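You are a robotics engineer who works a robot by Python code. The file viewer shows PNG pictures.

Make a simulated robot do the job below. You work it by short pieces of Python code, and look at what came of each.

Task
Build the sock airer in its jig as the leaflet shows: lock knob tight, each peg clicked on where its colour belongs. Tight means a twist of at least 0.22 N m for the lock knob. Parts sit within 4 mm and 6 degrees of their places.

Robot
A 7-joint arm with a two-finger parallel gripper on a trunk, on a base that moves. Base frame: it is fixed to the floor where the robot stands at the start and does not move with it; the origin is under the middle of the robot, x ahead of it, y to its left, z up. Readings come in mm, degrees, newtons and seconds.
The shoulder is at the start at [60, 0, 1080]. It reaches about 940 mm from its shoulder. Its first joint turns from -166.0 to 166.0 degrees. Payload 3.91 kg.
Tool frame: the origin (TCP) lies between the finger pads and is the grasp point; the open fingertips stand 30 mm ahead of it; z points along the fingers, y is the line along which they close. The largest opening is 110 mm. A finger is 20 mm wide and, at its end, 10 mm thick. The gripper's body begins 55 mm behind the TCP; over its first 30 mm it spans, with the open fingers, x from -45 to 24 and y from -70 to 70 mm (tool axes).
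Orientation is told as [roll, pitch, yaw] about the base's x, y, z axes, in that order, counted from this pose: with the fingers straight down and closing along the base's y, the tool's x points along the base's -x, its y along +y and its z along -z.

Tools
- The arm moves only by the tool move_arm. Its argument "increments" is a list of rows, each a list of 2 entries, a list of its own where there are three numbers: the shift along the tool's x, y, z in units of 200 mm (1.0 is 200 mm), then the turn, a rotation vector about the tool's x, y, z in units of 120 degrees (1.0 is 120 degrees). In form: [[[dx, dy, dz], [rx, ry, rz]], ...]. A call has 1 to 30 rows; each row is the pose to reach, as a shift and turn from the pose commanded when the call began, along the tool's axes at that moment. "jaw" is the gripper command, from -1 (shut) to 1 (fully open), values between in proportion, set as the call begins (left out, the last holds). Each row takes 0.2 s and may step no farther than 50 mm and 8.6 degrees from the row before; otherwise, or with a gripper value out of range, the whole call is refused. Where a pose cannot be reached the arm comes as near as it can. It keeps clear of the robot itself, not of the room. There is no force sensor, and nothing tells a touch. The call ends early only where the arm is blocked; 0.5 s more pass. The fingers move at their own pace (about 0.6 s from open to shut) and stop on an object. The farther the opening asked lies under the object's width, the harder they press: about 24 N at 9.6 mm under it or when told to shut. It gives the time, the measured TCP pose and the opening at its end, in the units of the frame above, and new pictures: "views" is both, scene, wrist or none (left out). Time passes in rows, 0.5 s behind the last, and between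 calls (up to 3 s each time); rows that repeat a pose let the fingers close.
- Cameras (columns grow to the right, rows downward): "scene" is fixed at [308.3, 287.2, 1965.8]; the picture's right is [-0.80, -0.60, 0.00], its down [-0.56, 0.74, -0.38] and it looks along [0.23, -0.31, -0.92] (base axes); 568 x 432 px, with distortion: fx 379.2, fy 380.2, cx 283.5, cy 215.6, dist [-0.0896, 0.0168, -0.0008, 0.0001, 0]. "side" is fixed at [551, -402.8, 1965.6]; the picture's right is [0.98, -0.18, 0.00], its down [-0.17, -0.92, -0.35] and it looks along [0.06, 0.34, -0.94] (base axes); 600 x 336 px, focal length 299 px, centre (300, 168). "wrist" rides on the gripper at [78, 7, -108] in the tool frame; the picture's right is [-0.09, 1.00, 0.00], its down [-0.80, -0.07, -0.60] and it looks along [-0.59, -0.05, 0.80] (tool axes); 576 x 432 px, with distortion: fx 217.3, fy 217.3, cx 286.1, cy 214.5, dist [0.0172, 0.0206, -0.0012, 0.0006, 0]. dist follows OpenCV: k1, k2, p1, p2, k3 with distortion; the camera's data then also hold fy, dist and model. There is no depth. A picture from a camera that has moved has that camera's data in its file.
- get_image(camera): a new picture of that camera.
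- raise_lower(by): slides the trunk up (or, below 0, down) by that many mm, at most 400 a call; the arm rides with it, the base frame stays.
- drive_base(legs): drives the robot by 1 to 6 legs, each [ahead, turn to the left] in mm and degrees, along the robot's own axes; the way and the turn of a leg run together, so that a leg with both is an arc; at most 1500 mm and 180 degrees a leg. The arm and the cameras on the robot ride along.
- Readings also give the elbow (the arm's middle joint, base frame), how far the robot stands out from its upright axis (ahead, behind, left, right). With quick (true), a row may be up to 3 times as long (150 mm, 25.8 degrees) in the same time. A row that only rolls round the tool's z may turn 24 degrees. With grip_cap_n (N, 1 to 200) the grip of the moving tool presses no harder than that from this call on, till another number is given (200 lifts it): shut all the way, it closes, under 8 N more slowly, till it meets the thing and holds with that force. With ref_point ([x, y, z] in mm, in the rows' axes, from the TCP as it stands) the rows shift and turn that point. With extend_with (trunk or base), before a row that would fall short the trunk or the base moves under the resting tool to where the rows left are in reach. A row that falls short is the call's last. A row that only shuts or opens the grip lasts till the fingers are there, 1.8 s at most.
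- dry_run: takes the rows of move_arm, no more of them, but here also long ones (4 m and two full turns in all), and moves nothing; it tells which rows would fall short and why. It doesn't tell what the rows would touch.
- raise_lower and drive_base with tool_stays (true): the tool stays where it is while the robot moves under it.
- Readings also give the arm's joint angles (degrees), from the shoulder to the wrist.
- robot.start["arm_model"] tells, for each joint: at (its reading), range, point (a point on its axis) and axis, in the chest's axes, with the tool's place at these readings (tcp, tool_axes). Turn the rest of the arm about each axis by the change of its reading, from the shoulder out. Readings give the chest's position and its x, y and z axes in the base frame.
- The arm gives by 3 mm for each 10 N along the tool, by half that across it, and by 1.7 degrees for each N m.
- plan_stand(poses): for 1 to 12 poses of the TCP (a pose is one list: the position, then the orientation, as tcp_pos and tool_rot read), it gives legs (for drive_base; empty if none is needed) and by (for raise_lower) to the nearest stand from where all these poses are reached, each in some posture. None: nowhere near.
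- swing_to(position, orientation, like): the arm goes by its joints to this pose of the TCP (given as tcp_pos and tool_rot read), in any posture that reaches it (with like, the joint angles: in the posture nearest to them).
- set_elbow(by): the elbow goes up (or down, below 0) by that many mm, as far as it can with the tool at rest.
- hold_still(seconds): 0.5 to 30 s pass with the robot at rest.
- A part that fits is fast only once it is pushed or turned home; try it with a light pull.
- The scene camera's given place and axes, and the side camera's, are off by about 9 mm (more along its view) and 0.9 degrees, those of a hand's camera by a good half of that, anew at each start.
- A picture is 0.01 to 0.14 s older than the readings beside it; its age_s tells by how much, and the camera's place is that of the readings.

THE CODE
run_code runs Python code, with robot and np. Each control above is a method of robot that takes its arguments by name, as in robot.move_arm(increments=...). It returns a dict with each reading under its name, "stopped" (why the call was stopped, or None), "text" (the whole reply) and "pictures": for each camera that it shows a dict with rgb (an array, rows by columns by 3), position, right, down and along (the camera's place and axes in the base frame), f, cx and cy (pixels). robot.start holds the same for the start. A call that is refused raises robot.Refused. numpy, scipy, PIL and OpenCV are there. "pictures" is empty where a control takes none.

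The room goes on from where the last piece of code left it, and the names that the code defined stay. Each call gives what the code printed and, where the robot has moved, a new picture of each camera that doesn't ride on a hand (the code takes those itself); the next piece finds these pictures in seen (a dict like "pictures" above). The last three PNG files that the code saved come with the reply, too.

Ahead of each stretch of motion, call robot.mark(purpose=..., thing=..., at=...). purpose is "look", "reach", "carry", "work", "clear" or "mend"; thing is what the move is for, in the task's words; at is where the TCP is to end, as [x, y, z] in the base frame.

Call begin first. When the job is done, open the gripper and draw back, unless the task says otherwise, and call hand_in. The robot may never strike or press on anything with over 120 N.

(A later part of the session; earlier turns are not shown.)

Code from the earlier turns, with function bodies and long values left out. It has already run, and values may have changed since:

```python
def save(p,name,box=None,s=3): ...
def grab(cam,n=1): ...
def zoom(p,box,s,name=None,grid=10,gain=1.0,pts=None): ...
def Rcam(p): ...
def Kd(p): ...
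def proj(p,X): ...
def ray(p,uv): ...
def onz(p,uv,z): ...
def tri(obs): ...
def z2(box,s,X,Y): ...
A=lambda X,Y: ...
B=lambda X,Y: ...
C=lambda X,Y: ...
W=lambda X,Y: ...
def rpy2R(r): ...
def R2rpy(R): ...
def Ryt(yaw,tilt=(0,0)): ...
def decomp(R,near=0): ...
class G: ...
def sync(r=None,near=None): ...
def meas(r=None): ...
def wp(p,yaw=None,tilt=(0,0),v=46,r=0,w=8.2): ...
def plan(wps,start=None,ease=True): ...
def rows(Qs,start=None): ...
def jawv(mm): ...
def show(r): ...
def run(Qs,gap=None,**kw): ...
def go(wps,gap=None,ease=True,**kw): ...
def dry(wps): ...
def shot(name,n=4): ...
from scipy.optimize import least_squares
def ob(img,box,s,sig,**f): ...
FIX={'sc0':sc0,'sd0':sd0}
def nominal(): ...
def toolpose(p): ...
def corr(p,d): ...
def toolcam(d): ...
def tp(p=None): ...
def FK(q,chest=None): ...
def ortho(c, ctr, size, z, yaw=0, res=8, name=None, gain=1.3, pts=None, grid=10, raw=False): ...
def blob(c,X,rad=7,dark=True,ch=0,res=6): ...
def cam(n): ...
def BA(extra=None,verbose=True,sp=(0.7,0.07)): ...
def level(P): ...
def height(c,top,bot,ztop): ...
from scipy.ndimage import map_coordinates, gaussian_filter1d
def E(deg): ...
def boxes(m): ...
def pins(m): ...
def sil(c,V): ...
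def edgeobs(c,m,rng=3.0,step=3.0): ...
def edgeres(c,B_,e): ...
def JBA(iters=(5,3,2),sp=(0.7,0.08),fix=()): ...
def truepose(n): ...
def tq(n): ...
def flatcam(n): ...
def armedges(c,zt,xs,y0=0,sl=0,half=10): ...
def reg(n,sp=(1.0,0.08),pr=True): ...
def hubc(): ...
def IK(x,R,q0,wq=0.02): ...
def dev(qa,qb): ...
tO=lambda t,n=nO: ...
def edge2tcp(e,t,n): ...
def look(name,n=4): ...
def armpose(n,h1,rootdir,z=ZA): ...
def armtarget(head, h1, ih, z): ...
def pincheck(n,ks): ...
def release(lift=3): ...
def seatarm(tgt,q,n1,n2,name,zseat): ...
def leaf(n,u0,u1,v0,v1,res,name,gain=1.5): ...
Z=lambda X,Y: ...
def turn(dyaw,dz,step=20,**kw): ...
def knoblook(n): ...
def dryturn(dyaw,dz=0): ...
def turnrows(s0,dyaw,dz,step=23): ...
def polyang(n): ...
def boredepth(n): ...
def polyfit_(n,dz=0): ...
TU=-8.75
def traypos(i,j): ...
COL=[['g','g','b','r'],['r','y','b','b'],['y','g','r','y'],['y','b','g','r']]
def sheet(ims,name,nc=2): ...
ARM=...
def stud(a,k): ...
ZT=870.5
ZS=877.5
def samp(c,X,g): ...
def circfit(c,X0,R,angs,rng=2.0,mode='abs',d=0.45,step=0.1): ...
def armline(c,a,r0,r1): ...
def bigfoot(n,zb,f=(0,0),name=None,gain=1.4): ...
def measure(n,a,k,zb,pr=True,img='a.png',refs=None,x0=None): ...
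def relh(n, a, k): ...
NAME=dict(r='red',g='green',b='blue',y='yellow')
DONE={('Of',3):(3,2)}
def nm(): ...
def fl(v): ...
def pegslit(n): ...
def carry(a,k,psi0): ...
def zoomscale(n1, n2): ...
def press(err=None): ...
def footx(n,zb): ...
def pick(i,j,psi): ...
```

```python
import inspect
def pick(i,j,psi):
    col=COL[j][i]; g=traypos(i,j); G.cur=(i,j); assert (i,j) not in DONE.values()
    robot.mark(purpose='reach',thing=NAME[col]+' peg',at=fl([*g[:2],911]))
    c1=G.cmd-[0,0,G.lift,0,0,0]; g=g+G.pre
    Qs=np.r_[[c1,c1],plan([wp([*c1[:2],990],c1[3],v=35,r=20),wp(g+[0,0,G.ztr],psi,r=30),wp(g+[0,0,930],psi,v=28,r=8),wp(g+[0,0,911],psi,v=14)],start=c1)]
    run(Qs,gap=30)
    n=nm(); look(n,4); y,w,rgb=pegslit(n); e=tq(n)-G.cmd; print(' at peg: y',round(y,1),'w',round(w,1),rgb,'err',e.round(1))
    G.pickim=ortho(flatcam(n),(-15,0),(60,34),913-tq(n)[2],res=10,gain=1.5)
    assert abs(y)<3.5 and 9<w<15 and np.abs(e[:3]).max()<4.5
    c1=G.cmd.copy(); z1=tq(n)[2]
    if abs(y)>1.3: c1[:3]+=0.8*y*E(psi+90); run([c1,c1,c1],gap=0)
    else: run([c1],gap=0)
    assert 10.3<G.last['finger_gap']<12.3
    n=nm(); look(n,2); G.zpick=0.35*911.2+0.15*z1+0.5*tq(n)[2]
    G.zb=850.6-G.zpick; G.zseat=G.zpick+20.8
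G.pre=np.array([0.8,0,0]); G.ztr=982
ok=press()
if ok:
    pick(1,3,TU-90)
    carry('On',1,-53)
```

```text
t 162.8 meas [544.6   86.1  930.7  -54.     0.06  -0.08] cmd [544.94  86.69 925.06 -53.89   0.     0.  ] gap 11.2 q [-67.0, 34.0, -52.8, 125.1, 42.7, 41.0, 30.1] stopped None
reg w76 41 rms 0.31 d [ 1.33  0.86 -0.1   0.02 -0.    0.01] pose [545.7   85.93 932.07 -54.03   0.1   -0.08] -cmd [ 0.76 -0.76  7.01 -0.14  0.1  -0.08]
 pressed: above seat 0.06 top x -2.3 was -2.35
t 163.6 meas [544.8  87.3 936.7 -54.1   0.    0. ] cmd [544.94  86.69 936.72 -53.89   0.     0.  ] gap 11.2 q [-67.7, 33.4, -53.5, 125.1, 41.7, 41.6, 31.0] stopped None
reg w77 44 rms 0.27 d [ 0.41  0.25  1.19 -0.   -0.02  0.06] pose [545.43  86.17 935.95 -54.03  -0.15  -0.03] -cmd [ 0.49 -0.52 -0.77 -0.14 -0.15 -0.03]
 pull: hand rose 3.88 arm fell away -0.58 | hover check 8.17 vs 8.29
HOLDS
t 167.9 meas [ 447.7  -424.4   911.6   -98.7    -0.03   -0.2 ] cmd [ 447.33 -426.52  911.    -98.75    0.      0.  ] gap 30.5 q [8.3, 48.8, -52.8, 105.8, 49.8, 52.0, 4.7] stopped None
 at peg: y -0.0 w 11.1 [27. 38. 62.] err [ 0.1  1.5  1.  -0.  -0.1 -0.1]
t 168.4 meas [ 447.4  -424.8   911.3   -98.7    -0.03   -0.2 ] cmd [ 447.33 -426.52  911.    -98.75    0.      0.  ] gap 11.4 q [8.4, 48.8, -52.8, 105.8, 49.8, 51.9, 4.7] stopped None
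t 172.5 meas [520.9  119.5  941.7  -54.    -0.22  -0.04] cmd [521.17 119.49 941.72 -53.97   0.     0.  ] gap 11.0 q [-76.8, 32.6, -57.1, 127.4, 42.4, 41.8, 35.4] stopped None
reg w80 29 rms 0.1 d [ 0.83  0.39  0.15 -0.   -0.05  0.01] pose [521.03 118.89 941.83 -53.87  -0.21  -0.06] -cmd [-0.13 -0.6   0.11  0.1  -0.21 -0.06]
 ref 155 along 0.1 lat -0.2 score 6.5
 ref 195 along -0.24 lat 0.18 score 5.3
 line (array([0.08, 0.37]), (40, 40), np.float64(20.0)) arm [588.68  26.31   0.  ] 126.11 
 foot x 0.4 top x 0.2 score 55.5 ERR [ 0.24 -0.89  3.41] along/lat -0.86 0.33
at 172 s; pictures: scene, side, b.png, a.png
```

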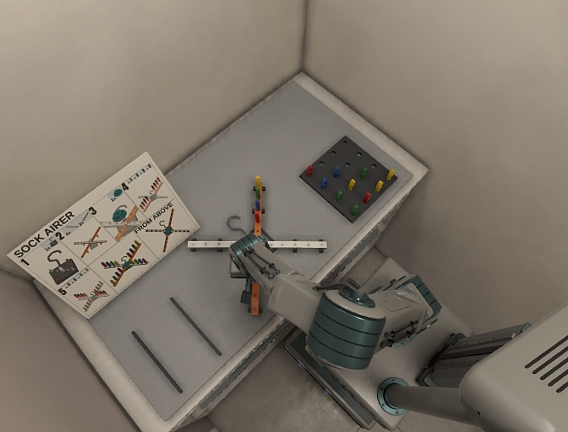

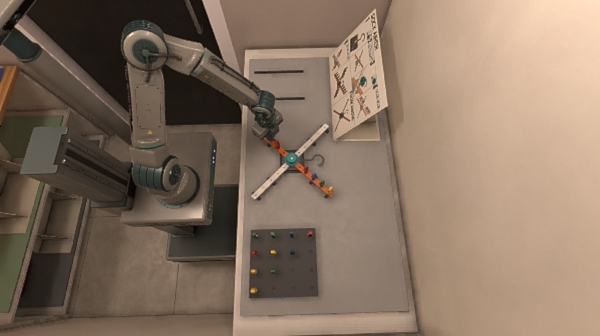

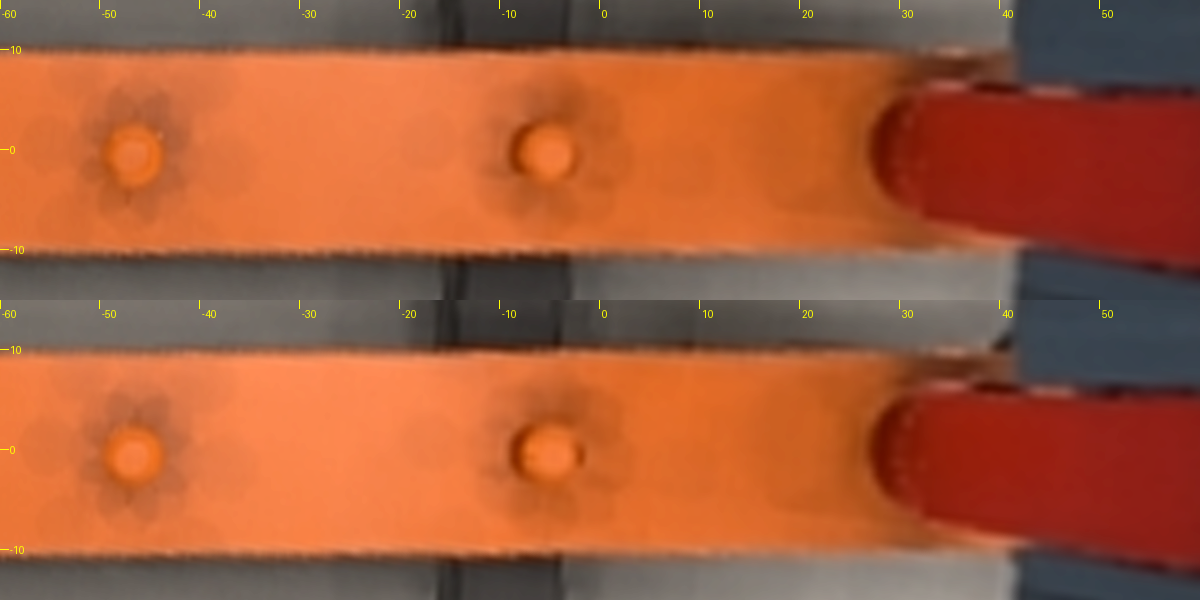

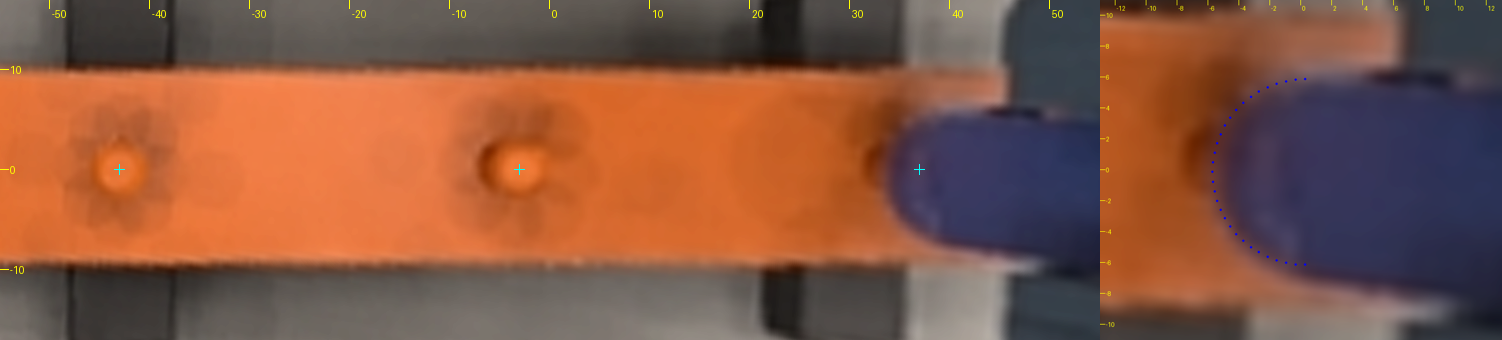

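```python
G.err=G.err-0.3*E(ARM['On']['h'])
ok=press()
if ok:
    pick(1,2,TU-90)
    carry('On',2,-53)
```

```text
t 174.0 meas [520.5 120.1 933.  -54.    0.1   0.2] cmd [520.75 120.62 924.21 -53.89   0.     0.  ] gap 11.0 q [-74.8, 33.6, -54.8, 127.5, 44.3, 40.8, 33.9] stopped None
reg w81 28 rms 0.34 d [ 0.76  0.39  0.88  0.01 -0.06  0.03] pose [520.55 120.16 932.41 -53.96   0.26   0.06] -cmd [-0.19 -0.46  8.19 -0.07  0.26  0.06]
 pressed: above seat 0.09 top x 0.25 was 0.2
t 174.9 meas [519.9  120.7  935.8  -54.     0.02   0.14] cmd [520.75 120.62 935.9  -53.89   0.     0.  ] gap 11.0 q [-75.8, 33.0, -55.6, 127.5, 43.2, 41.0, 35.0] stopped None
reg w82 31 rms 0.23 d [ 1.01  0.51  0.51 -0.01 -0.05  0.05] pose [520.8  120.38 935.5  -53.93  -0.05  -0.02] -cmd [ 0.05 -0.24 -0.4  -0.04 -0.05 -0.02]
 pull: hand rose 3.09 arm fell away -0.42 | hover check 8.96 vs 9.42
HOLDS
t 178.9 meas [ 455.6  -366.9   909.4   -98.9    -0.2     0.03] cmd [ 456.46 -367.22  911.    -98.75    0.      0.  ] gap 30.5 q [-0.2, 45.4, -54.2, 114.2, 50.7, 48.0, 6.9] stopped None
 at peg: y 0.1 w 11.5 [32. 49. 27.] err [-1.5  0.5 -1.5 -0.2 -0.1  0.2]
t 179.5 meas [ 456.3  -367.6   909.3   -98.9    -0.2     0.03] cmd [ 456.46 -367.22  911.    -98.75    0.      0.  ] gap 11.1 q [0.0, 45.4, -54.2, 114.3, 50.7, 47.9, 6.8] stopped None
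t 183.3 meas [495.5  151.7  940.6  -53.8   -0.08  -0.06] cmd [497.37 151.51 940.41 -53.91   0.     0.  ] gap 11.1 q [-85.2, 33.3, -60.0, 129.3, 45.0, 42.0, 38.3] stopped None
reg w85 8 rms 0.12 d [ 0.74  0.64  0.39  0.02  0.   -0.  ] pose [496.19 150.75 941.06 -53.76  -0.18  -0.12] -cmd [-1.18 -0.77  0.65  0.16 -0.18 -0.12]
 ref 195 along 0.45 lat -0.57 score 5.6
 line (array([ 0.03, -0.35]), (20, 20), np.float64(20.2)) arm [588.67  26.81   0.  ] 126.09 
 foot x -0.08 top x 0.15 score 32.4 ERR [-1.16 -1.63  3.95] along/lat -0.64 1.9
at 183 s; pictures: scene, side, b.png, a.png
```

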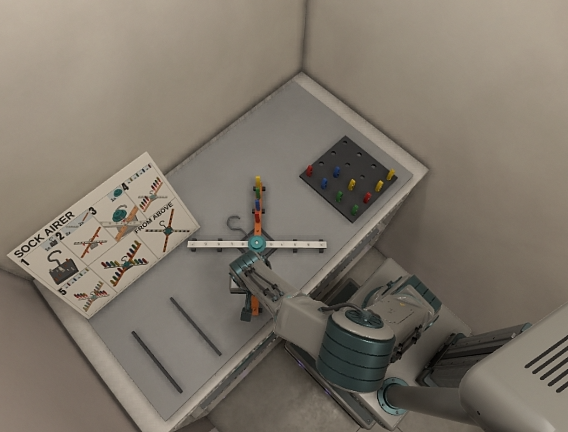

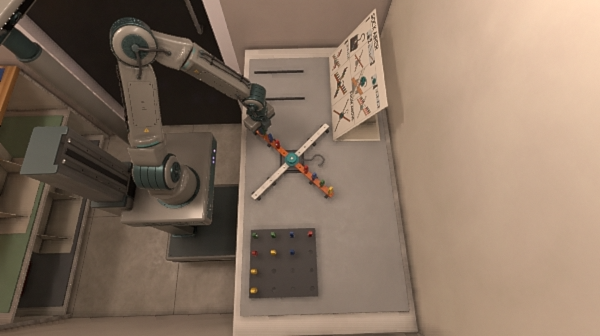

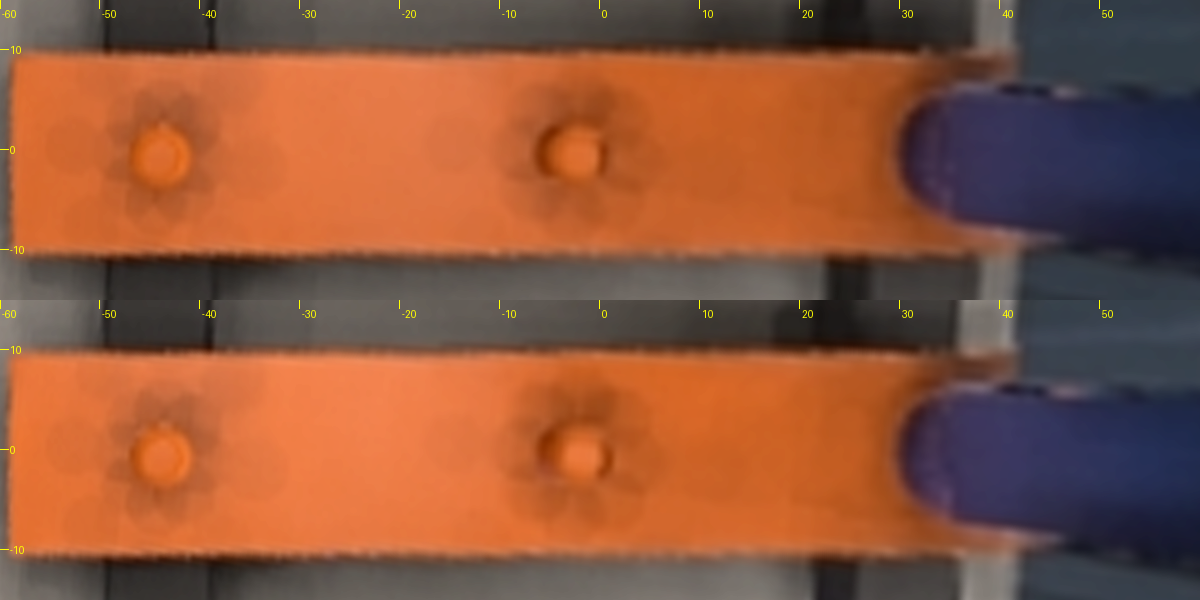

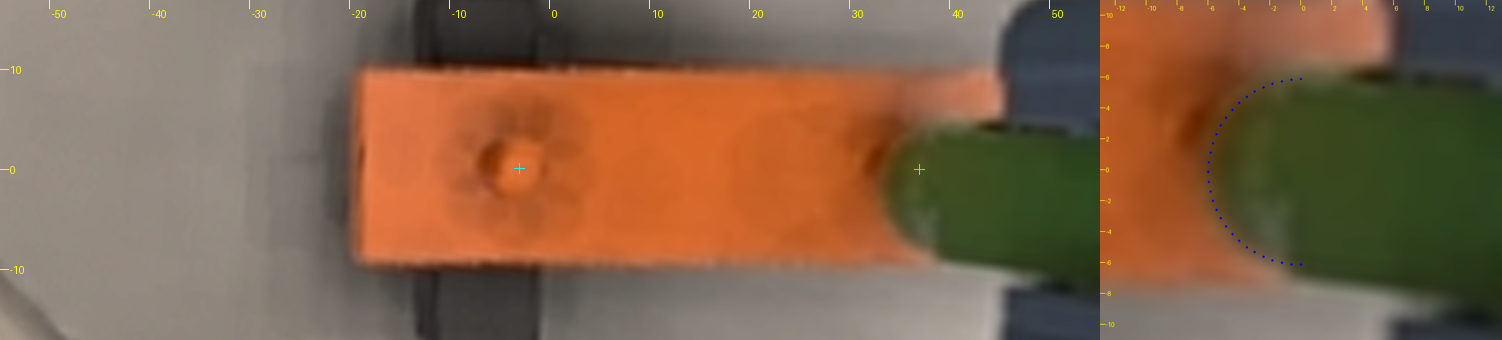

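```python
ok=press()
if ok:
    pick(0,3,TU-90)
    carry('On',3,-53)
    c=cam(G.hov); A_=ARM['On']
    ortho(c,stud('On',3),(60,50),ZT,yaw=G.psi,res=16,name='c.png',gain=1.6,grid=5,pts=[A_['o']+210*E(A_['h'])+s*E(A_['h']+90) for s in(-10,0,10)])
```

```text
t 184.9 meas [499.1  153.2  931.4  -53.7    0.14  -0.02] cmd [498.53 153.14 922.36 -53.91   0.     0.  ] gap 11.1 q [-82.9, 34.5, -57.5, 128.9, 47.0, 41.1, 36.8] stopped None
 pressed: above seat 0.23 top x -0.05 was 0.15
t 185.8 meas [499.2 153.  932.8 -53.8   0.    0. ] cmd [498.53 153.14 934.19 -53.91   0.     0.  ] gap 11.1 q [-83.6, 34.1, -58.2, 128.9, 46.0, 41.4, 37.7] stopped None
 pull: hand rose 2.17 arm fell away -0.37 | hover check 7.06 vs 9.83
HOLDS
t 190.1 meas [ 383.6  -416.9   911.7   -98.6     0.3    -0.04] cmd [ 383.09 -416.64  911.    -98.75    0.      0.  ] gap 30.4 q [11.7, 44.5, -53.2, 114.1, 49.5, 47.9, -3.5] stopped None
 at peg: y -0.6 w 11.8 [118.  91.  27.] err [ 0.1 -0.2  1.1  0.   0.3 -0. ]
t 190.6 meas [ 383.3  -416.4   911.9   -98.6     0.28   -0.14] cmd [ 383.09 -416.64  911.    -98.75    0.      0.  ] gap 11.6 q [11.7, 44.4, -53.2, 114.2, 49.4, 47.8, -3.6] stopped None
t 194.9 meas [475.7 186.3 942.9 -54.1   0.    0. ] cmd [474.76 185.44 941.97 -53.91   0.     0.  ] gap 11.6 q [-95.5, 37.7, -66.5, 129.3, 50.9, 46.4, 39.4] stopped None
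reg w90 11 rms 0.18 d [ 1.02  0.19  0.68  0.   -0.02 -0.01] pose [475.65 185.63 942.47 -54.12  -0.    -0.07] -cmd [ 0.9   0.19  0.5  -0.2  -0.   -0.07]
 line (array([-0.67,  0.18]), (8, 8), np.float64(20.35)) arm [589.52  27.79   0.  ] 126.09 
 foot x -0.2 top x -0.2 score 19.8 ERR [0.82 0.33 3.8 ] along/lat -0.22 -0.86
at 195 s; pictures: scene, side, b.png, a.png, c.png
```

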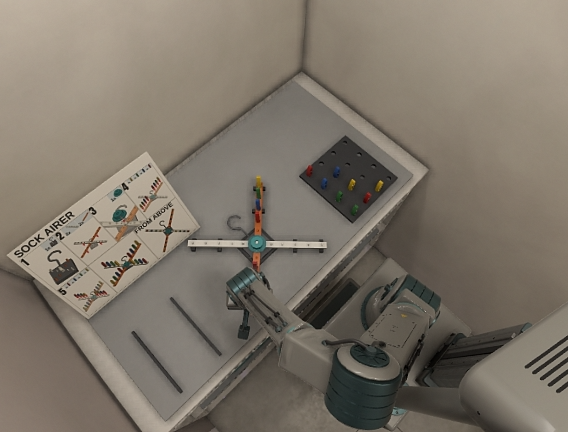

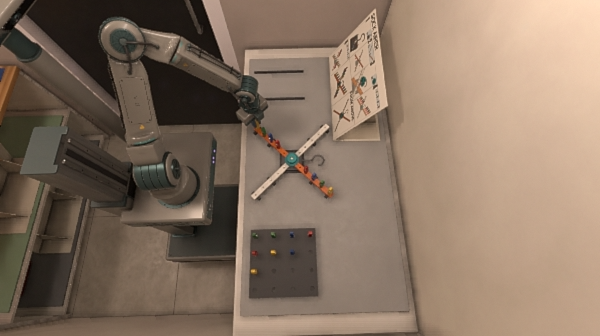

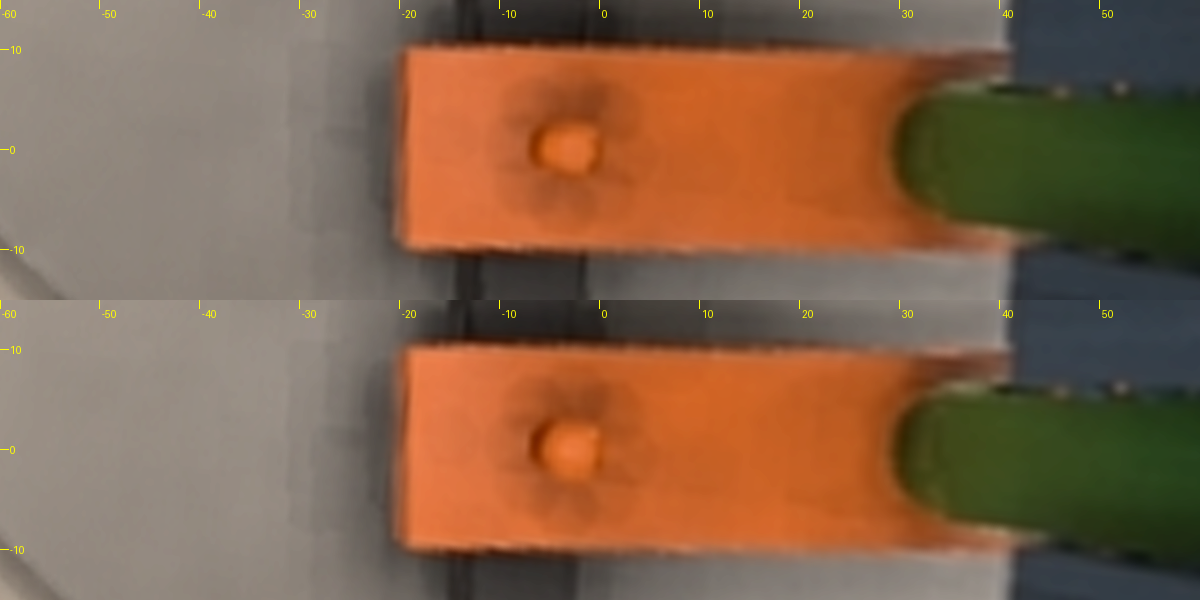

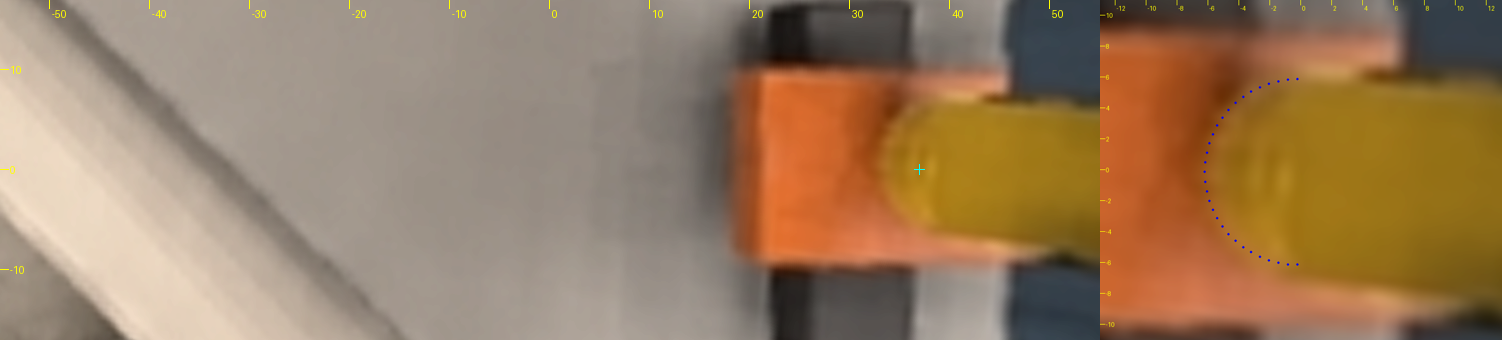

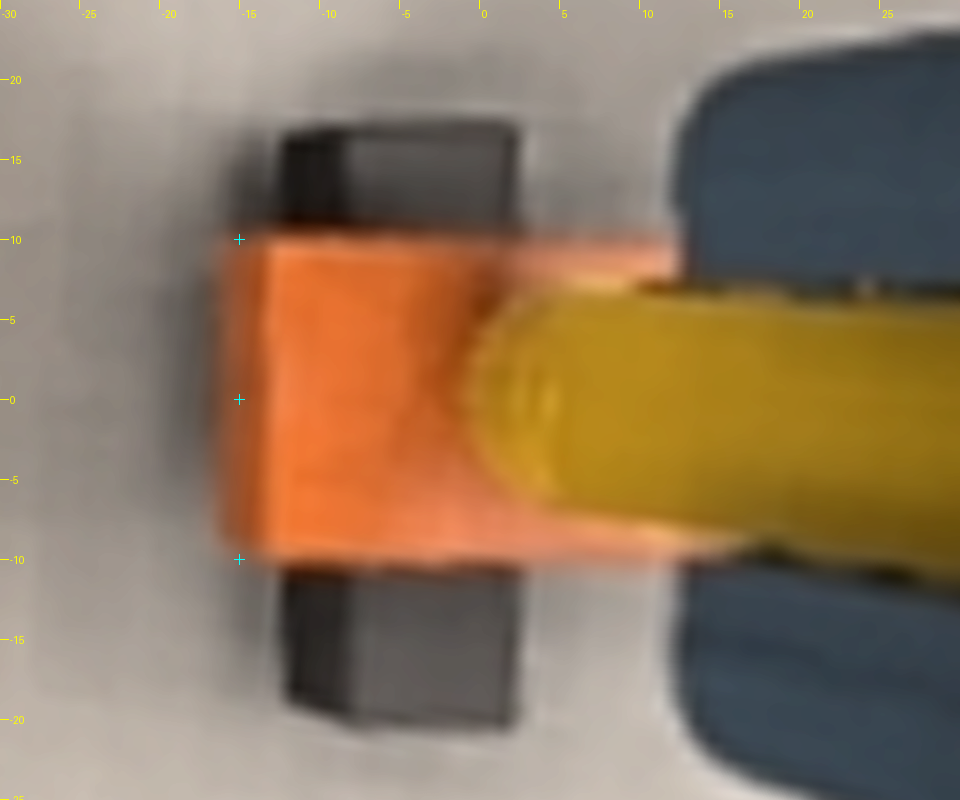

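```python
import inspect
S=stud('On',3); h=ARM['On']['h']
ims=[]
for n in ('w85','w86','w87','w88','w89','w90'):
    try:
        c=cam(n); print(n,tq(n).round(1), np.round(c['position'],1) if 'position' in c else c.keys())
        ims.append(ortho(c,S,(60,34),ZT,yaw=h+180,res=10,gain=1.5,pts=[S,S+14*E(h)]))
    except Exception as e: print(n,e)
sheet(ims,'c.png',2)
```

```text
w85 [496.2 150.7 941.1 -53.8  -0.2  -0.1] [ 455.4  218.2 1044.8]
w86 [498.1 153.1 931.2 -53.8   0.3  -0.1] [ 457.4  219.7 1035.5]
w87 [498.1 152.5 933.4 -53.8  -0.1   0.1] [ 457.7  219.9 1037.4]
w88 [ 383.2 -416.8  912.1  -98.7    0.3   -0. ] [ 401.9 -341.1 1016.5]
w89 [ 382.6 -416.3  912.1  -98.7    0.4   -0.1] [ 401.2 -340.8 1016.6]
w90 [475.7 185.6 942.5 -54.1  -0.   -0.1] [ 435.4  253.  1046.5]
at 195 s; pictures: c.png
```

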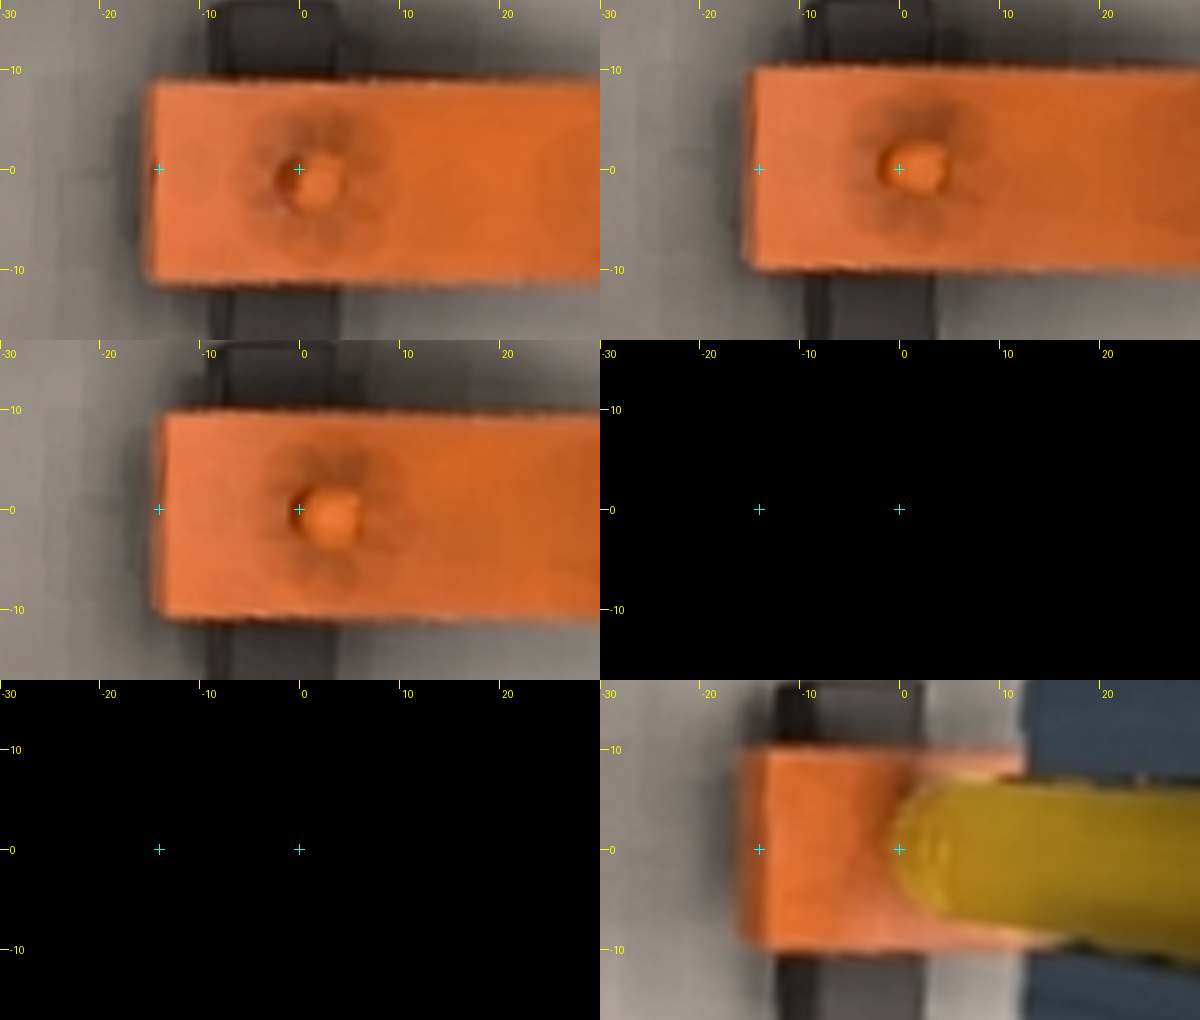

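```python
e1=E(h); e2=E(h+90)
import matplotlib; matplotlib.use('Agg'); import matplotlib.pyplot as plt
fig,ax=plt.subplots(4,1,figsize=(10,9))
for i,n in enumerate(('w85','w86','w87','w90')):
    c=cam(n); g=c['rgb'].astype(np.float32)
    s=np.arange(8,22,0.05)
    pr=np.mean([samp(c,S+s[:,None]*e1+y*e2+[0,0,ZT],g) for y in np.arange(-7,7.1,1)],0)
    off=0
    if n!='w90':
        X,sc=circfit(c,S+[0,0,ZS],2.35,np.arange(0,360,15),mode='bright'); off=(X-S)@e1; print(n,'stud along',round(off,2),'lat',round((X-S)@e2,2),sc)
    for ch,cl in enumerate('rgb'): ax[i].plot(s-off,pr[:,ch],cl)
    ax[i].plot(s-off,pr.sum(1)/3,'k'); ax[i].set_xticks(np.arange(8,22,1)); ax[i].grid(); ax[i].set_title(n)
plt.tight_layout(); plt.savefig('c.png')
```

```text
Traceback (most recent call last):
  File "code86", line 2, in <module>
    import matplotlib; matplotlib.use('Agg'); import matplotlib.pyplot as plt
    ^^^^^^^^^^^^^^^^^
ModuleNotFoundError: No module named 'matplotlib'
at 195 s; pictures: none, as the robot has not moved
```

```python
e1=E(h); e2=E(h+90)
for i,n in enumerate(('w85','w86','w87','w90')):
    c=cam(n); g=c['rgb'].astype(np.float32)
    off=0
    if n!='w90':
        X,sc=circfit(c,S+[0,0,ZS],2.35,np.arange(0,360,15),mode='bright'); off=(X-S)@e1; print(n,'stud along',round(off,2),'lat',round((X-S)@e2,2),sc)
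    s=np.arange(11,19,0.5)
    pr=np.mean([samp(c,S+(s+off)[:,None]*e1+y*e2+[0,0,ZT],g) for y in np.arange(-7,7.1,1)],0)
    print(s); print(pr[:,0].round()); print(pr[:,1].round())
    print('cam along',(c['position']-S)@e1)
```

```text
w85 stud along -0.27 lat 0.82 5.606926
[11.  11.5 12.  12.5 13.  13.5 14.  14.5 15.  15.5 16.  16.5 17.  17.5 18.  18.5]
[148. 148. 149. 149. 150. 151. 149. 135. 110.  95.  78.  62.  57.  57.  59.  64.]
[77. 78. 78. 78. 79. 80. 80. 73. 59. 58. 54. 49. 50. 52. 55. 60.]
cam along 37.90702880093724
w86 stud along -0.05 lat -0.58 6.84639
[11.  11.5 12.  12.5 13.  13.5 14.  14.5 15.  15.5 16.  16.5 17.  17.5 18.  18.5]
[148. 148. 148. 149. 149. 149. 142. 119.  98.  85.  69.  60.  58.  59.  62.  66.]
[77. 77. 77. 77. 78. 78. 76. 63. 56. 56. 52. 50. 53. 55. 58. 62.]
cam along 37.93273688205978
w87 stud along -1.18 lat 0.24 6.444775
[11.  11.5 12.  12.5 13.  13.5 14.  14.5 15.  15.5 16.  16.5 17.  17.5 18.  18.5]
[151. 152. 152. 153. 154. 154. 149. 130. 108.  95.  80.  66.  60.  59.  60.  62.]
[79. 79. 80. 80. 81. 81. 80. 69. 59. 59. 57. 52. 52. 54. 55. 58.]
cam along 37.83318484925713
[11.  11.5 12.  12.5 13.  13.5 14.  14.5 15.  15.5 16.  16.5 17.  17.5 18.  18.5]
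[147. 148. 148. 145. 135. 119. 106. 100.  95.  89.  82.  74.  68.  66.  65.  66.]
[73. 74. 75. 75. 70. 59. 52. 51. 51. 52. 52. 52. 54. 57. 59. 62.]
cam along 77.83764709930894
at 195 s; pictures: none, as the robot has not moved
```

```python
ARM['On']['o']=ARM['On']['o']-1.3*e1
G.err=G.err+1.3*e1; print(G.err)
press()
```

```text
[0.05684332 1.38211058 3.79946777]
t 196.4 meas [475.1  186.   931.5  -54.1    0.41   0.29] cmd [474.7  184.06 924.07 -53.91   0.     0.  ] gap 11.6 q [-94.0, 38.9, -65.0, 129.6, 53.4, 45.8, 37.2] stopped None
reg w91 13 rms 0.15 d [ 0.59  1.42  0.12  0.02 -0.01  0.  ] pose [475.22 184.64 932.8  -54.11   0.41   0.17] -cmd [ 0.51  0.58  8.73 -0.19  0.41  0.17]
 pressed: above seat 0.23 top x -0.15 was -0.2
t 197.4 meas [474.6  184.6  934.7  -54.2    0.24   0.18] cmd [474.7  184.06 935.9  -53.91   0.     0.  ] gap 11.6 q [-94.6, 38.3, -65.6, 129.9, 52.4, 45.9, 37.9] stopped None
reg w92 12 rms 0.13 d [ 0.45  0.53  0.47  0.01 -0.01  0.  ] pose [474.36 183.58 935.27 -54.07   0.18   0.24] -cmd [-0.34 -0.48 -0.63 -0.16  0.18  0.24]
 pull: hand rose 2.47 arm fell away -0.38 | hover check 9.88 vs 9.67
HOLDS
at 197 s; pictures: scene, side, b.png
```

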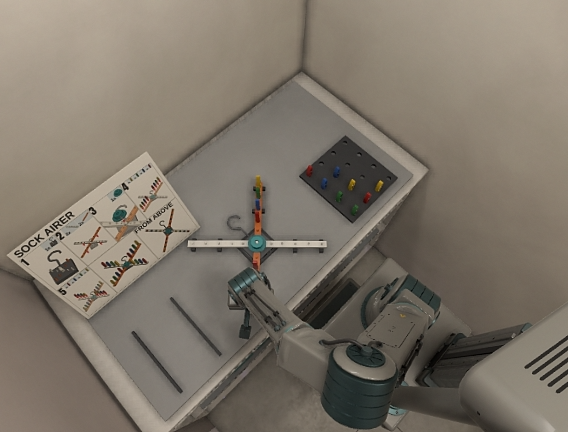

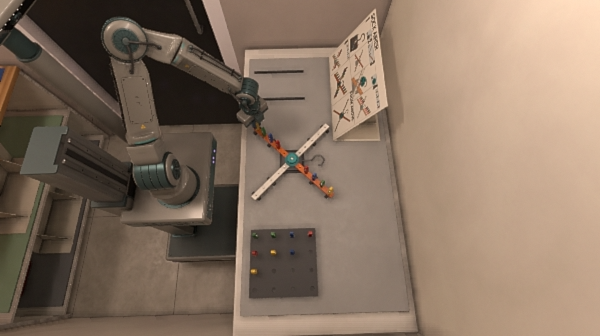

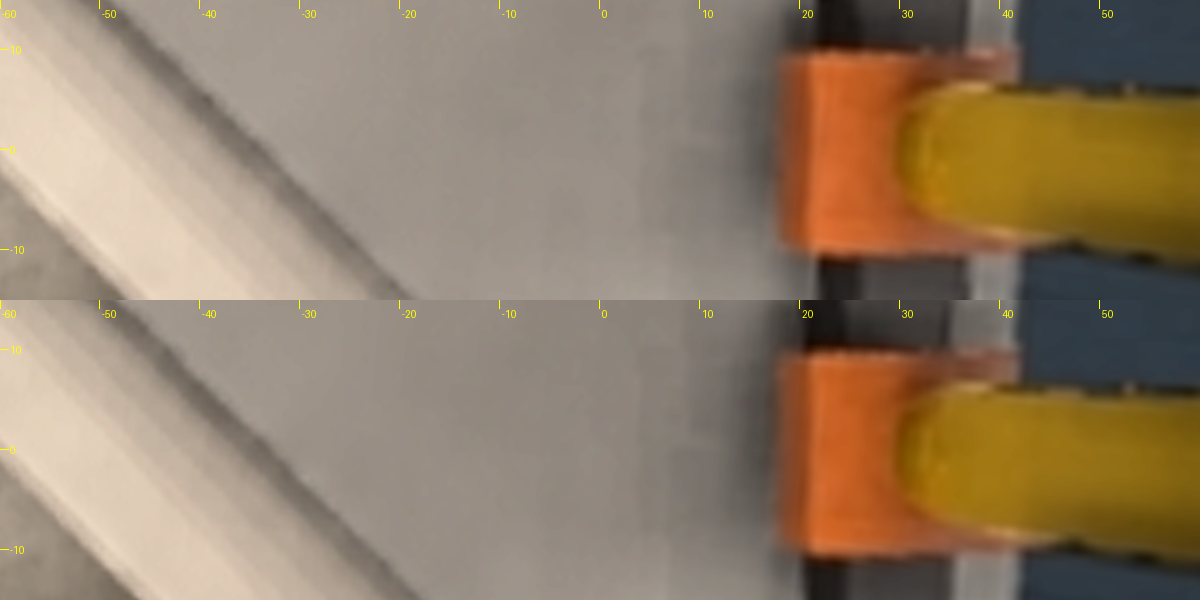

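```python
for a in ('Wf','Wn'):
    for i in range(43,93):
        n='w%d'%i
        try:
            c=cam(n)
            A_=ARM[a]; P=np.array([A_['o']+r*E(A_['h'])+[0,0,ZT] for r in (50,200)])
            uv=proj(c,P)
            if not ((uv>5).all() and (uv[:,0]<570).all() and (uv[:,1]<425).all()): continue
            L=armline(c,a,45,205)
            if L and L[1]>25: print(a,n,tq(n).round(0)[:4],'dh',round(np.degrees(L[0][0]),2),'lat75',round(np.polyval(L[0],75),2),'lat195',round(np.polyval(L[0],195),2),L[1:3],round(L[3],2))
        except Exception as e: pass
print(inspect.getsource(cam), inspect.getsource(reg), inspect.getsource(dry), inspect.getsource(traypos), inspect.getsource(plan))
```

```text
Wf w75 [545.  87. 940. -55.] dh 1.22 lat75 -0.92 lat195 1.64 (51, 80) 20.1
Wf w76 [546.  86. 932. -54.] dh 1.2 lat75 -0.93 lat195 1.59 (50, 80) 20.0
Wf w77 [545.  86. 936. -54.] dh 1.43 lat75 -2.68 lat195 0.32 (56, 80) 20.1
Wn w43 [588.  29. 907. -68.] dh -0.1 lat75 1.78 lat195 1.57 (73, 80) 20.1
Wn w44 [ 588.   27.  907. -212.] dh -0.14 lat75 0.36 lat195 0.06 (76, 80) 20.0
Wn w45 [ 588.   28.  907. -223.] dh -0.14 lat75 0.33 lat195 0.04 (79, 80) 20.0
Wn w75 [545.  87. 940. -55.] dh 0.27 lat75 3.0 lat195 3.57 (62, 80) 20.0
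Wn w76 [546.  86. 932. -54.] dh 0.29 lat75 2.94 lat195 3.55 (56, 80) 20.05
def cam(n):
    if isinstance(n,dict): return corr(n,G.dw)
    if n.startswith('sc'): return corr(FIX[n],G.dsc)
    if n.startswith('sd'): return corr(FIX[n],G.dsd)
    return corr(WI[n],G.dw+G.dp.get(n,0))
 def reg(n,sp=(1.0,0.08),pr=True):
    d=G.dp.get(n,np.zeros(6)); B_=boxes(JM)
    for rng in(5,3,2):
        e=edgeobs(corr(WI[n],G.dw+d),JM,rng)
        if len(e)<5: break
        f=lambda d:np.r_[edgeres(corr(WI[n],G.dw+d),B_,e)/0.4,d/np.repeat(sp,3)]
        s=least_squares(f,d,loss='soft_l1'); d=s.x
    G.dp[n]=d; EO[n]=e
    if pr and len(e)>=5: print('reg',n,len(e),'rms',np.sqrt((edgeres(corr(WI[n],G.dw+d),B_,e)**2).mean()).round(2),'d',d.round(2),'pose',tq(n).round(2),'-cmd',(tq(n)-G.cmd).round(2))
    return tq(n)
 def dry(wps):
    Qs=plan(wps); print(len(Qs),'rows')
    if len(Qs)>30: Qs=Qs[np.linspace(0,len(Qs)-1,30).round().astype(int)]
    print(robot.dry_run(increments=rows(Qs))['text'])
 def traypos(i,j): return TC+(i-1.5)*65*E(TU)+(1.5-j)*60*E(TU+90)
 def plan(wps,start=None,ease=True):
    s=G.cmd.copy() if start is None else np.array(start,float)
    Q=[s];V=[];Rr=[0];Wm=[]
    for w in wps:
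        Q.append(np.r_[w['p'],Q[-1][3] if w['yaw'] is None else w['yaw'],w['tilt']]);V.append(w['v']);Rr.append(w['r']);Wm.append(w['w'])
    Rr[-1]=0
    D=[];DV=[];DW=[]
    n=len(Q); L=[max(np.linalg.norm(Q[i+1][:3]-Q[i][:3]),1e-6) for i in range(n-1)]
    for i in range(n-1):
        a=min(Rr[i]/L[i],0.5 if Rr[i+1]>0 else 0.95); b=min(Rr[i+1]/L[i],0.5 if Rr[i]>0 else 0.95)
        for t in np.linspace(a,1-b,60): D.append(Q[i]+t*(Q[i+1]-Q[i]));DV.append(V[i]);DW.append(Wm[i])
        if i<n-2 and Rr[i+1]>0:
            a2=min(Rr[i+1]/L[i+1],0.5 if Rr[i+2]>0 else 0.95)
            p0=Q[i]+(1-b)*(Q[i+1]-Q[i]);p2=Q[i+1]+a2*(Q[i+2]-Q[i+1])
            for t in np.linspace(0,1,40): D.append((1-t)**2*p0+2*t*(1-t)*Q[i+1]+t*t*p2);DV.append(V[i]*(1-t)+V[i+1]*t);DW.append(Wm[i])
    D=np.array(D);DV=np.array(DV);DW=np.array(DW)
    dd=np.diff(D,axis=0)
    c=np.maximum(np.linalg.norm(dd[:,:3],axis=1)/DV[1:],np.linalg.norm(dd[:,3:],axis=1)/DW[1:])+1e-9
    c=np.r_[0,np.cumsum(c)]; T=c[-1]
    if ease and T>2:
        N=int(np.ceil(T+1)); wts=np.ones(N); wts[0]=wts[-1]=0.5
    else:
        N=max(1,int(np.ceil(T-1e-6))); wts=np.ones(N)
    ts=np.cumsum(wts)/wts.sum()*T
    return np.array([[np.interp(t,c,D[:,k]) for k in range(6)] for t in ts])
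at 197 s; pictures: none, as the robot has not moved
```

```python
ims=[]
for n in ('w45','w47','w75','w76'):
    c=cam(n)
    pts=[ARM[a]['o']+r*E(ARM[a]['h']) for a in ('Wf','Wn') for r in (43,75,115,155,195)]
    ims.append(ortho(c,(588,27.5),(440,70),ZS,yaw=35.65,res=3.4,gain=1.0,pts=pts,grid=20)); print(n,tq(n).round(1))
sheet(ims,'c.png',1)
for i in range(46,76):
    n='w%d'%i
    try: print(n,tq(n).round(0)[:4],end='; ')
    except: pass
```

```text
w45 [ 587.8   27.6  907.  -223.    -0.1    0. ]
w47 [ 589.1   27.3  907.2 -148.8   -0.2   -0. ]
w75 [545.3  86.6 940.4 -54.8   0.2   0.2]
w76 [545.7  85.9 932.1 -54.    0.1  -0.1]
w46 [ 587.   28.  907. -124.]; w47 [ 589.   27.  907. -149.]; w48 [ 585. -388.  956.  -99.]; w49 [ 583. -387.  911.  -99.]; w50 [ 583. -387.  911.  -99.]; w51 [ 703. -131.  966.  -54.]; w52 [ 705. -129.  941.  -53.]; w53 [ 705. -130.  935.  -53.]; w54 [ 705. -130.  932.  -53.]; w55 [ 705. -130.  932.  -53.]; w56 [ 705. -130.  934.  -53.]; w61 [ 511. -436.  913.  -99.]; w62 [681. -99. 942. -53.]; w63 [681. -99. 932. -53.]; w64 [682. -99. 935. -53.]; w65 [ 592. -325.  910.  -99.]; w66 [657. -66. 941. -53.]; w67 [657. -65. 931. -53.]; w68 [657. -66. 934. -53.]; w69 [ 573. -443.  911.  -99.]; w70 [634. -35. 942. -53.]; w71 [632. -34. 933. -53.]; w72 [632. -33. 936. -53.]; w73 [ 519. -379.  911.  -99.]; w74 [ 519. -379.  911.  -99.]; w75 [545.  87. 940. -55.];
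at 197 s; pictures: c.png
```

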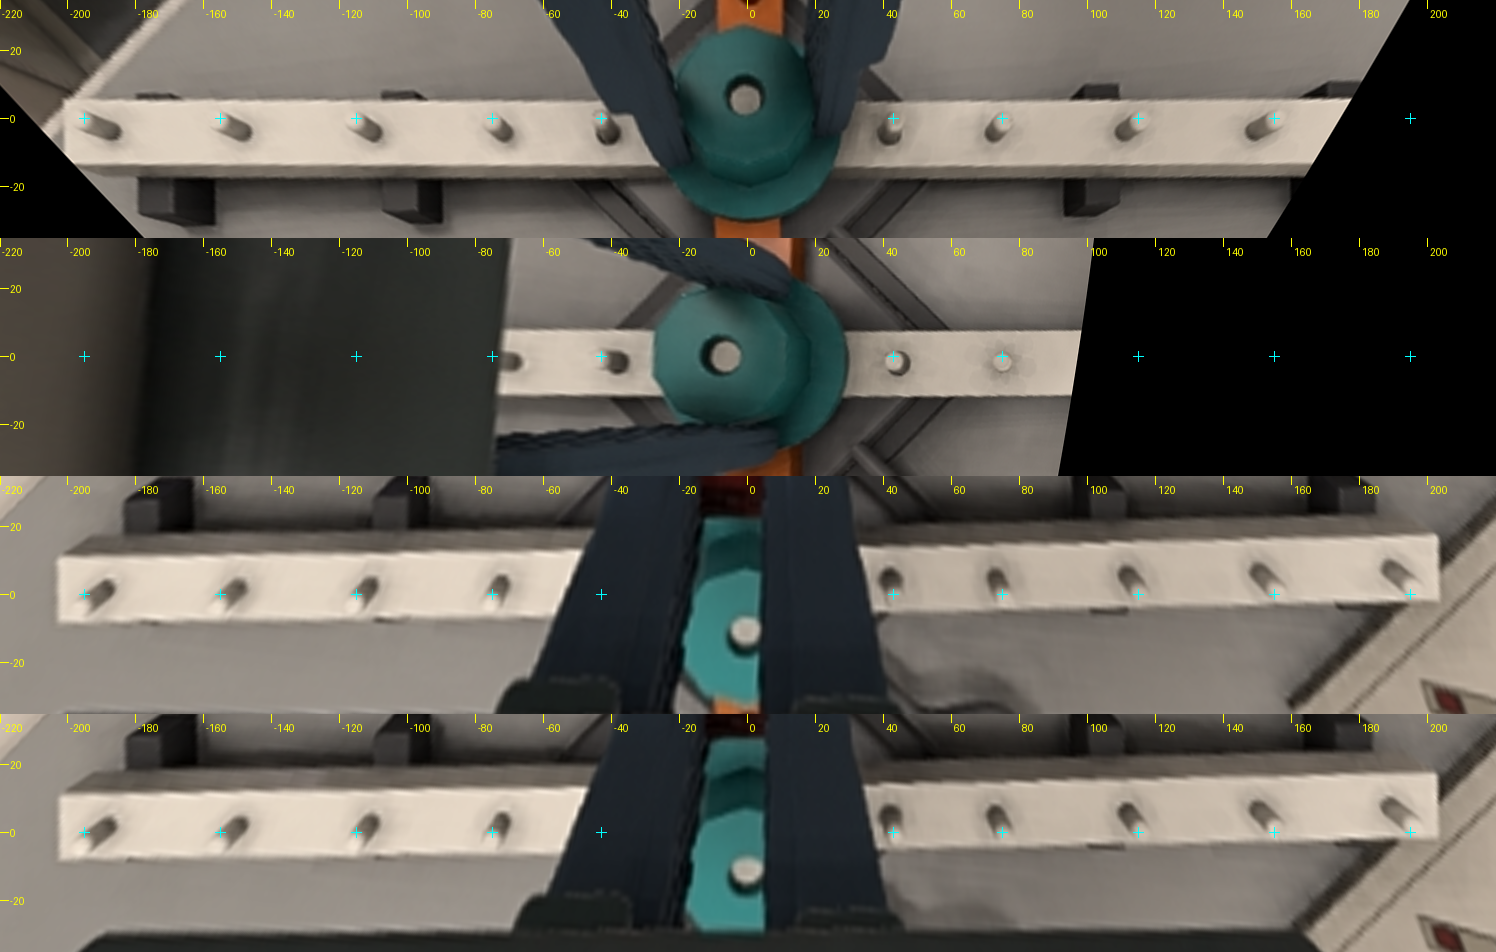

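```python
ARM['Wf']=dict(h=36.6,o=np.array([588,27.5,0])+1.5*E(-54)); ARM['Wn']=dict(h=-144.2,o=np.array([588,27.5,0])+1.5*E(-54))
print([k for k in FIX.keys()][-6:])
csc=corr(seen['scene'],G.dsc) if True else None; csd=corr(seen['side'],G.dsd)
def tri2(obs,x0=(800,200,900)):
    s=least_squares(lambda X:np.concatenate([proj(c,X[None])[0]-np.array(uv) for c,uv in obs]),x0); return s.x.round(0),np.abs(s.fun).max().round(1)
for a_,b_ in (((148,152),(387,110)),((7,255),(377,9)),((88,318),(329,58)),((203,224),(334,139))):
    print(tri2([(csc,a_),(csd,b_)]))
print([ (i,j,COL[j][i]) for j in range(4) for i in range(4) if (i,j) not in DONE.values()])
g=traypos(3,0); print(g)
dry([wp([*G.cmd[:2],990],G.cmd[3],v=35,r=20),wp(g+[0,0,G.ztr],TU+90,r=30),wp(g+[0,0,911],TU+90,v=28)])
```

```text
['sc0', 'sd0']
(array([ 924.,   54., 1098.]), np.float64(0.4))
(array([1001.,  476., 1105.]), np.float64(0.7))
(array([849., 501., 846.]), np.float64(0.4))
(array([765.,  79., 874.]), np.float64(1.6))
[(0, 0, 'g'), (1, 0, 'g'), (2, 0, 'b'), (3, 0, 'r'), (0, 1, 'r'), (1, 1, 'y'), (2, 1, 'b'), (0, 2, 'y')]
[ 602.39803758 -268.39524153    0.        ]
21 rows
every row is in reach
at 197 s; pictures: scene, side
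```

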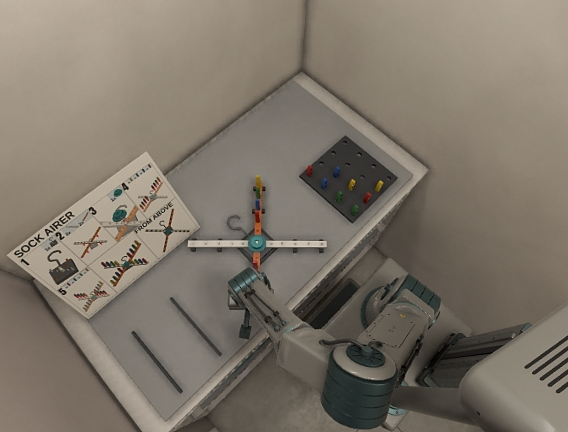

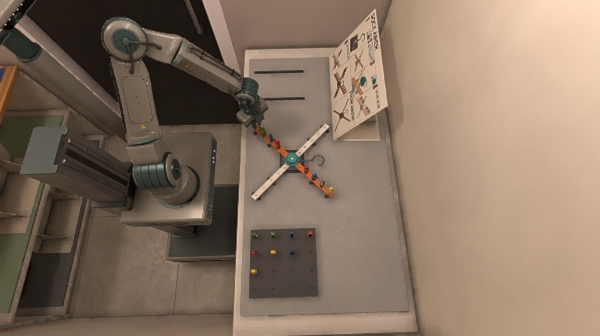

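```python
G.pre=np.array([0.4,0,0])
pick(3,0,TU+90)
G.pickim.save('c.png')
carry('Wf',3,36)
```

```text
t 202.5 meas [ 602.7  -269.2   911.     81.4     0.17   -0.23] cmd [ 602.8  -268.4   911.     81.25    0.      0.  ] gap 30.6 q [-0.6, 40.4, -29.0, 103.7, 27.8, 43.0, -133.3] stopped None
 at peg: y -0.0 w 11.3 [73. 23. 20.] err [ 0.4 -0.8 -0.3  0.   0.2 -0.1]
t 203.1 meas [ 602.6  -268.8   909.8    81.4     0.15   -0.33] cmd [ 602.8  -268.4   911.     81.25    0.      0.  ] gap 11.3 q [-0.5, 40.4, -29.0, 103.7, 27.8, 43.0, -133.4] stopped None
t 206.6 meas [745.8  144.   939.3   36.6    0.12  -0.16] cmd [745.43 142.55 940.69  36.6    0.     0.  ] gap 11.3 q [-45.9, 51.6, -37.5, 79.4, 33.6, 60.0, -43.0] stopped None
reg w95 14 rms 0.1 d [-0.93 -1.21 -0.35 -0.02  0.02  0.  ] pose [744.87 141.83 938.91  36.59   0.13  -0.19] -cmd [-0.57 -0.72 -1.78 -0.01  0.13 -0.19]
 ref 115 along -0.16 lat 0.12 score 9.8
 ref 155 along -0.72 lat 0.04 score 9.9
 line (array([ 0.24, -0.05]), (40, 40), np.float64(20.05)) arm [589.04  25.34   0.  ] 36.84 
 foot x 0.57 top x 0.8 score 41.0 ERR [0.6  0.02 1.53] along/lat 0.49 -0.34
at 207 s; pictures: scene, side, c.png, a.png
```

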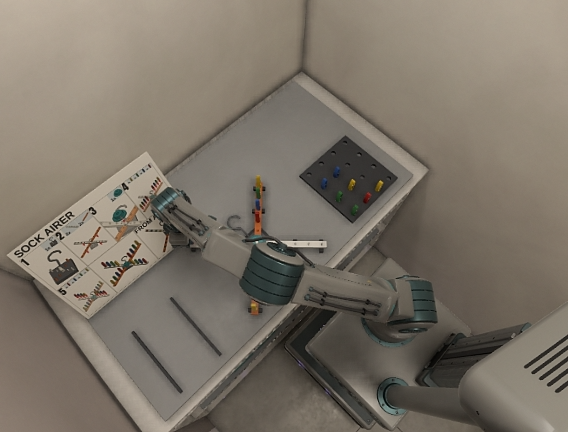

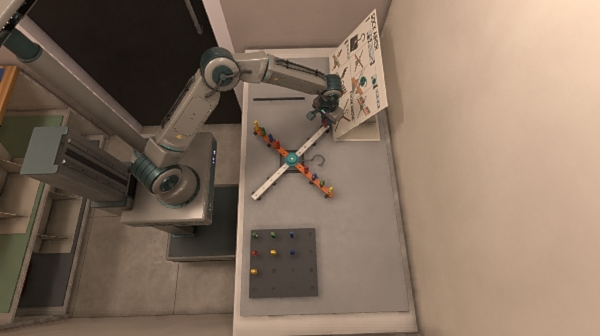

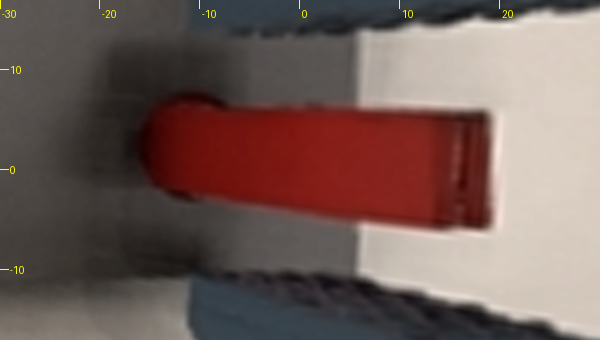

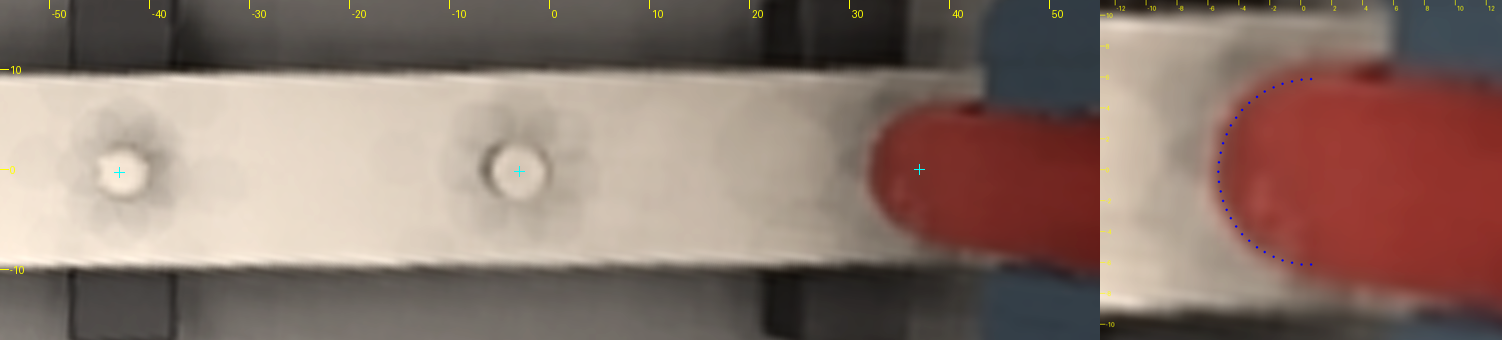

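```python
press(G.err-0.2*E(ARM['Wf']['h']))
```

```text
t 208.3 meas [745.5  142.5  930.9   36.7    0.32  -0.26] cmd [744.99 142.65 925.06  36.84   0.     0.  ] gap 11.3 q [-46.3, 52.7, -38.3, 79.7, 35.3, 59.4, -44.2] stopped None
reg w96 10 rms 0.17 d [-0.42 -0.82 -0.29 -0.01  0.01  0.  ] pose [744.95 141.71 930.88  36.67   0.49  -0.37] -cmd [-0.04 -0.94  5.82 -0.17  0.49 -0.37]
 pressed: above seat -0.4 top x 0.85 was 0.8
t 209.3 meas [744.8  143.9  935.5   36.5    0.06  -0.08] cmd [744.99 142.65 936.26  36.84   0.     0.  ] gap 11.3 q [-46.5, 52.2, -38.5, 79.7, 34.7, 60.0, -43.7] stopped None
reg w97 11 rms 0.1 d [-1.5  -0.8  -0.71 -0.02  0.01  0.01] pose [744.76 141.16 935.51  36.56   0.01  -0.05] -cmd [-0.23 -1.49 -0.75 -0.28  0.01 -0.05]
 pull: hand rose 4.63 arm fell away 0.46 | hover check 7.75 vs 8.03
HOLDS
at 209 s; pictures: scene, side, b.png
```

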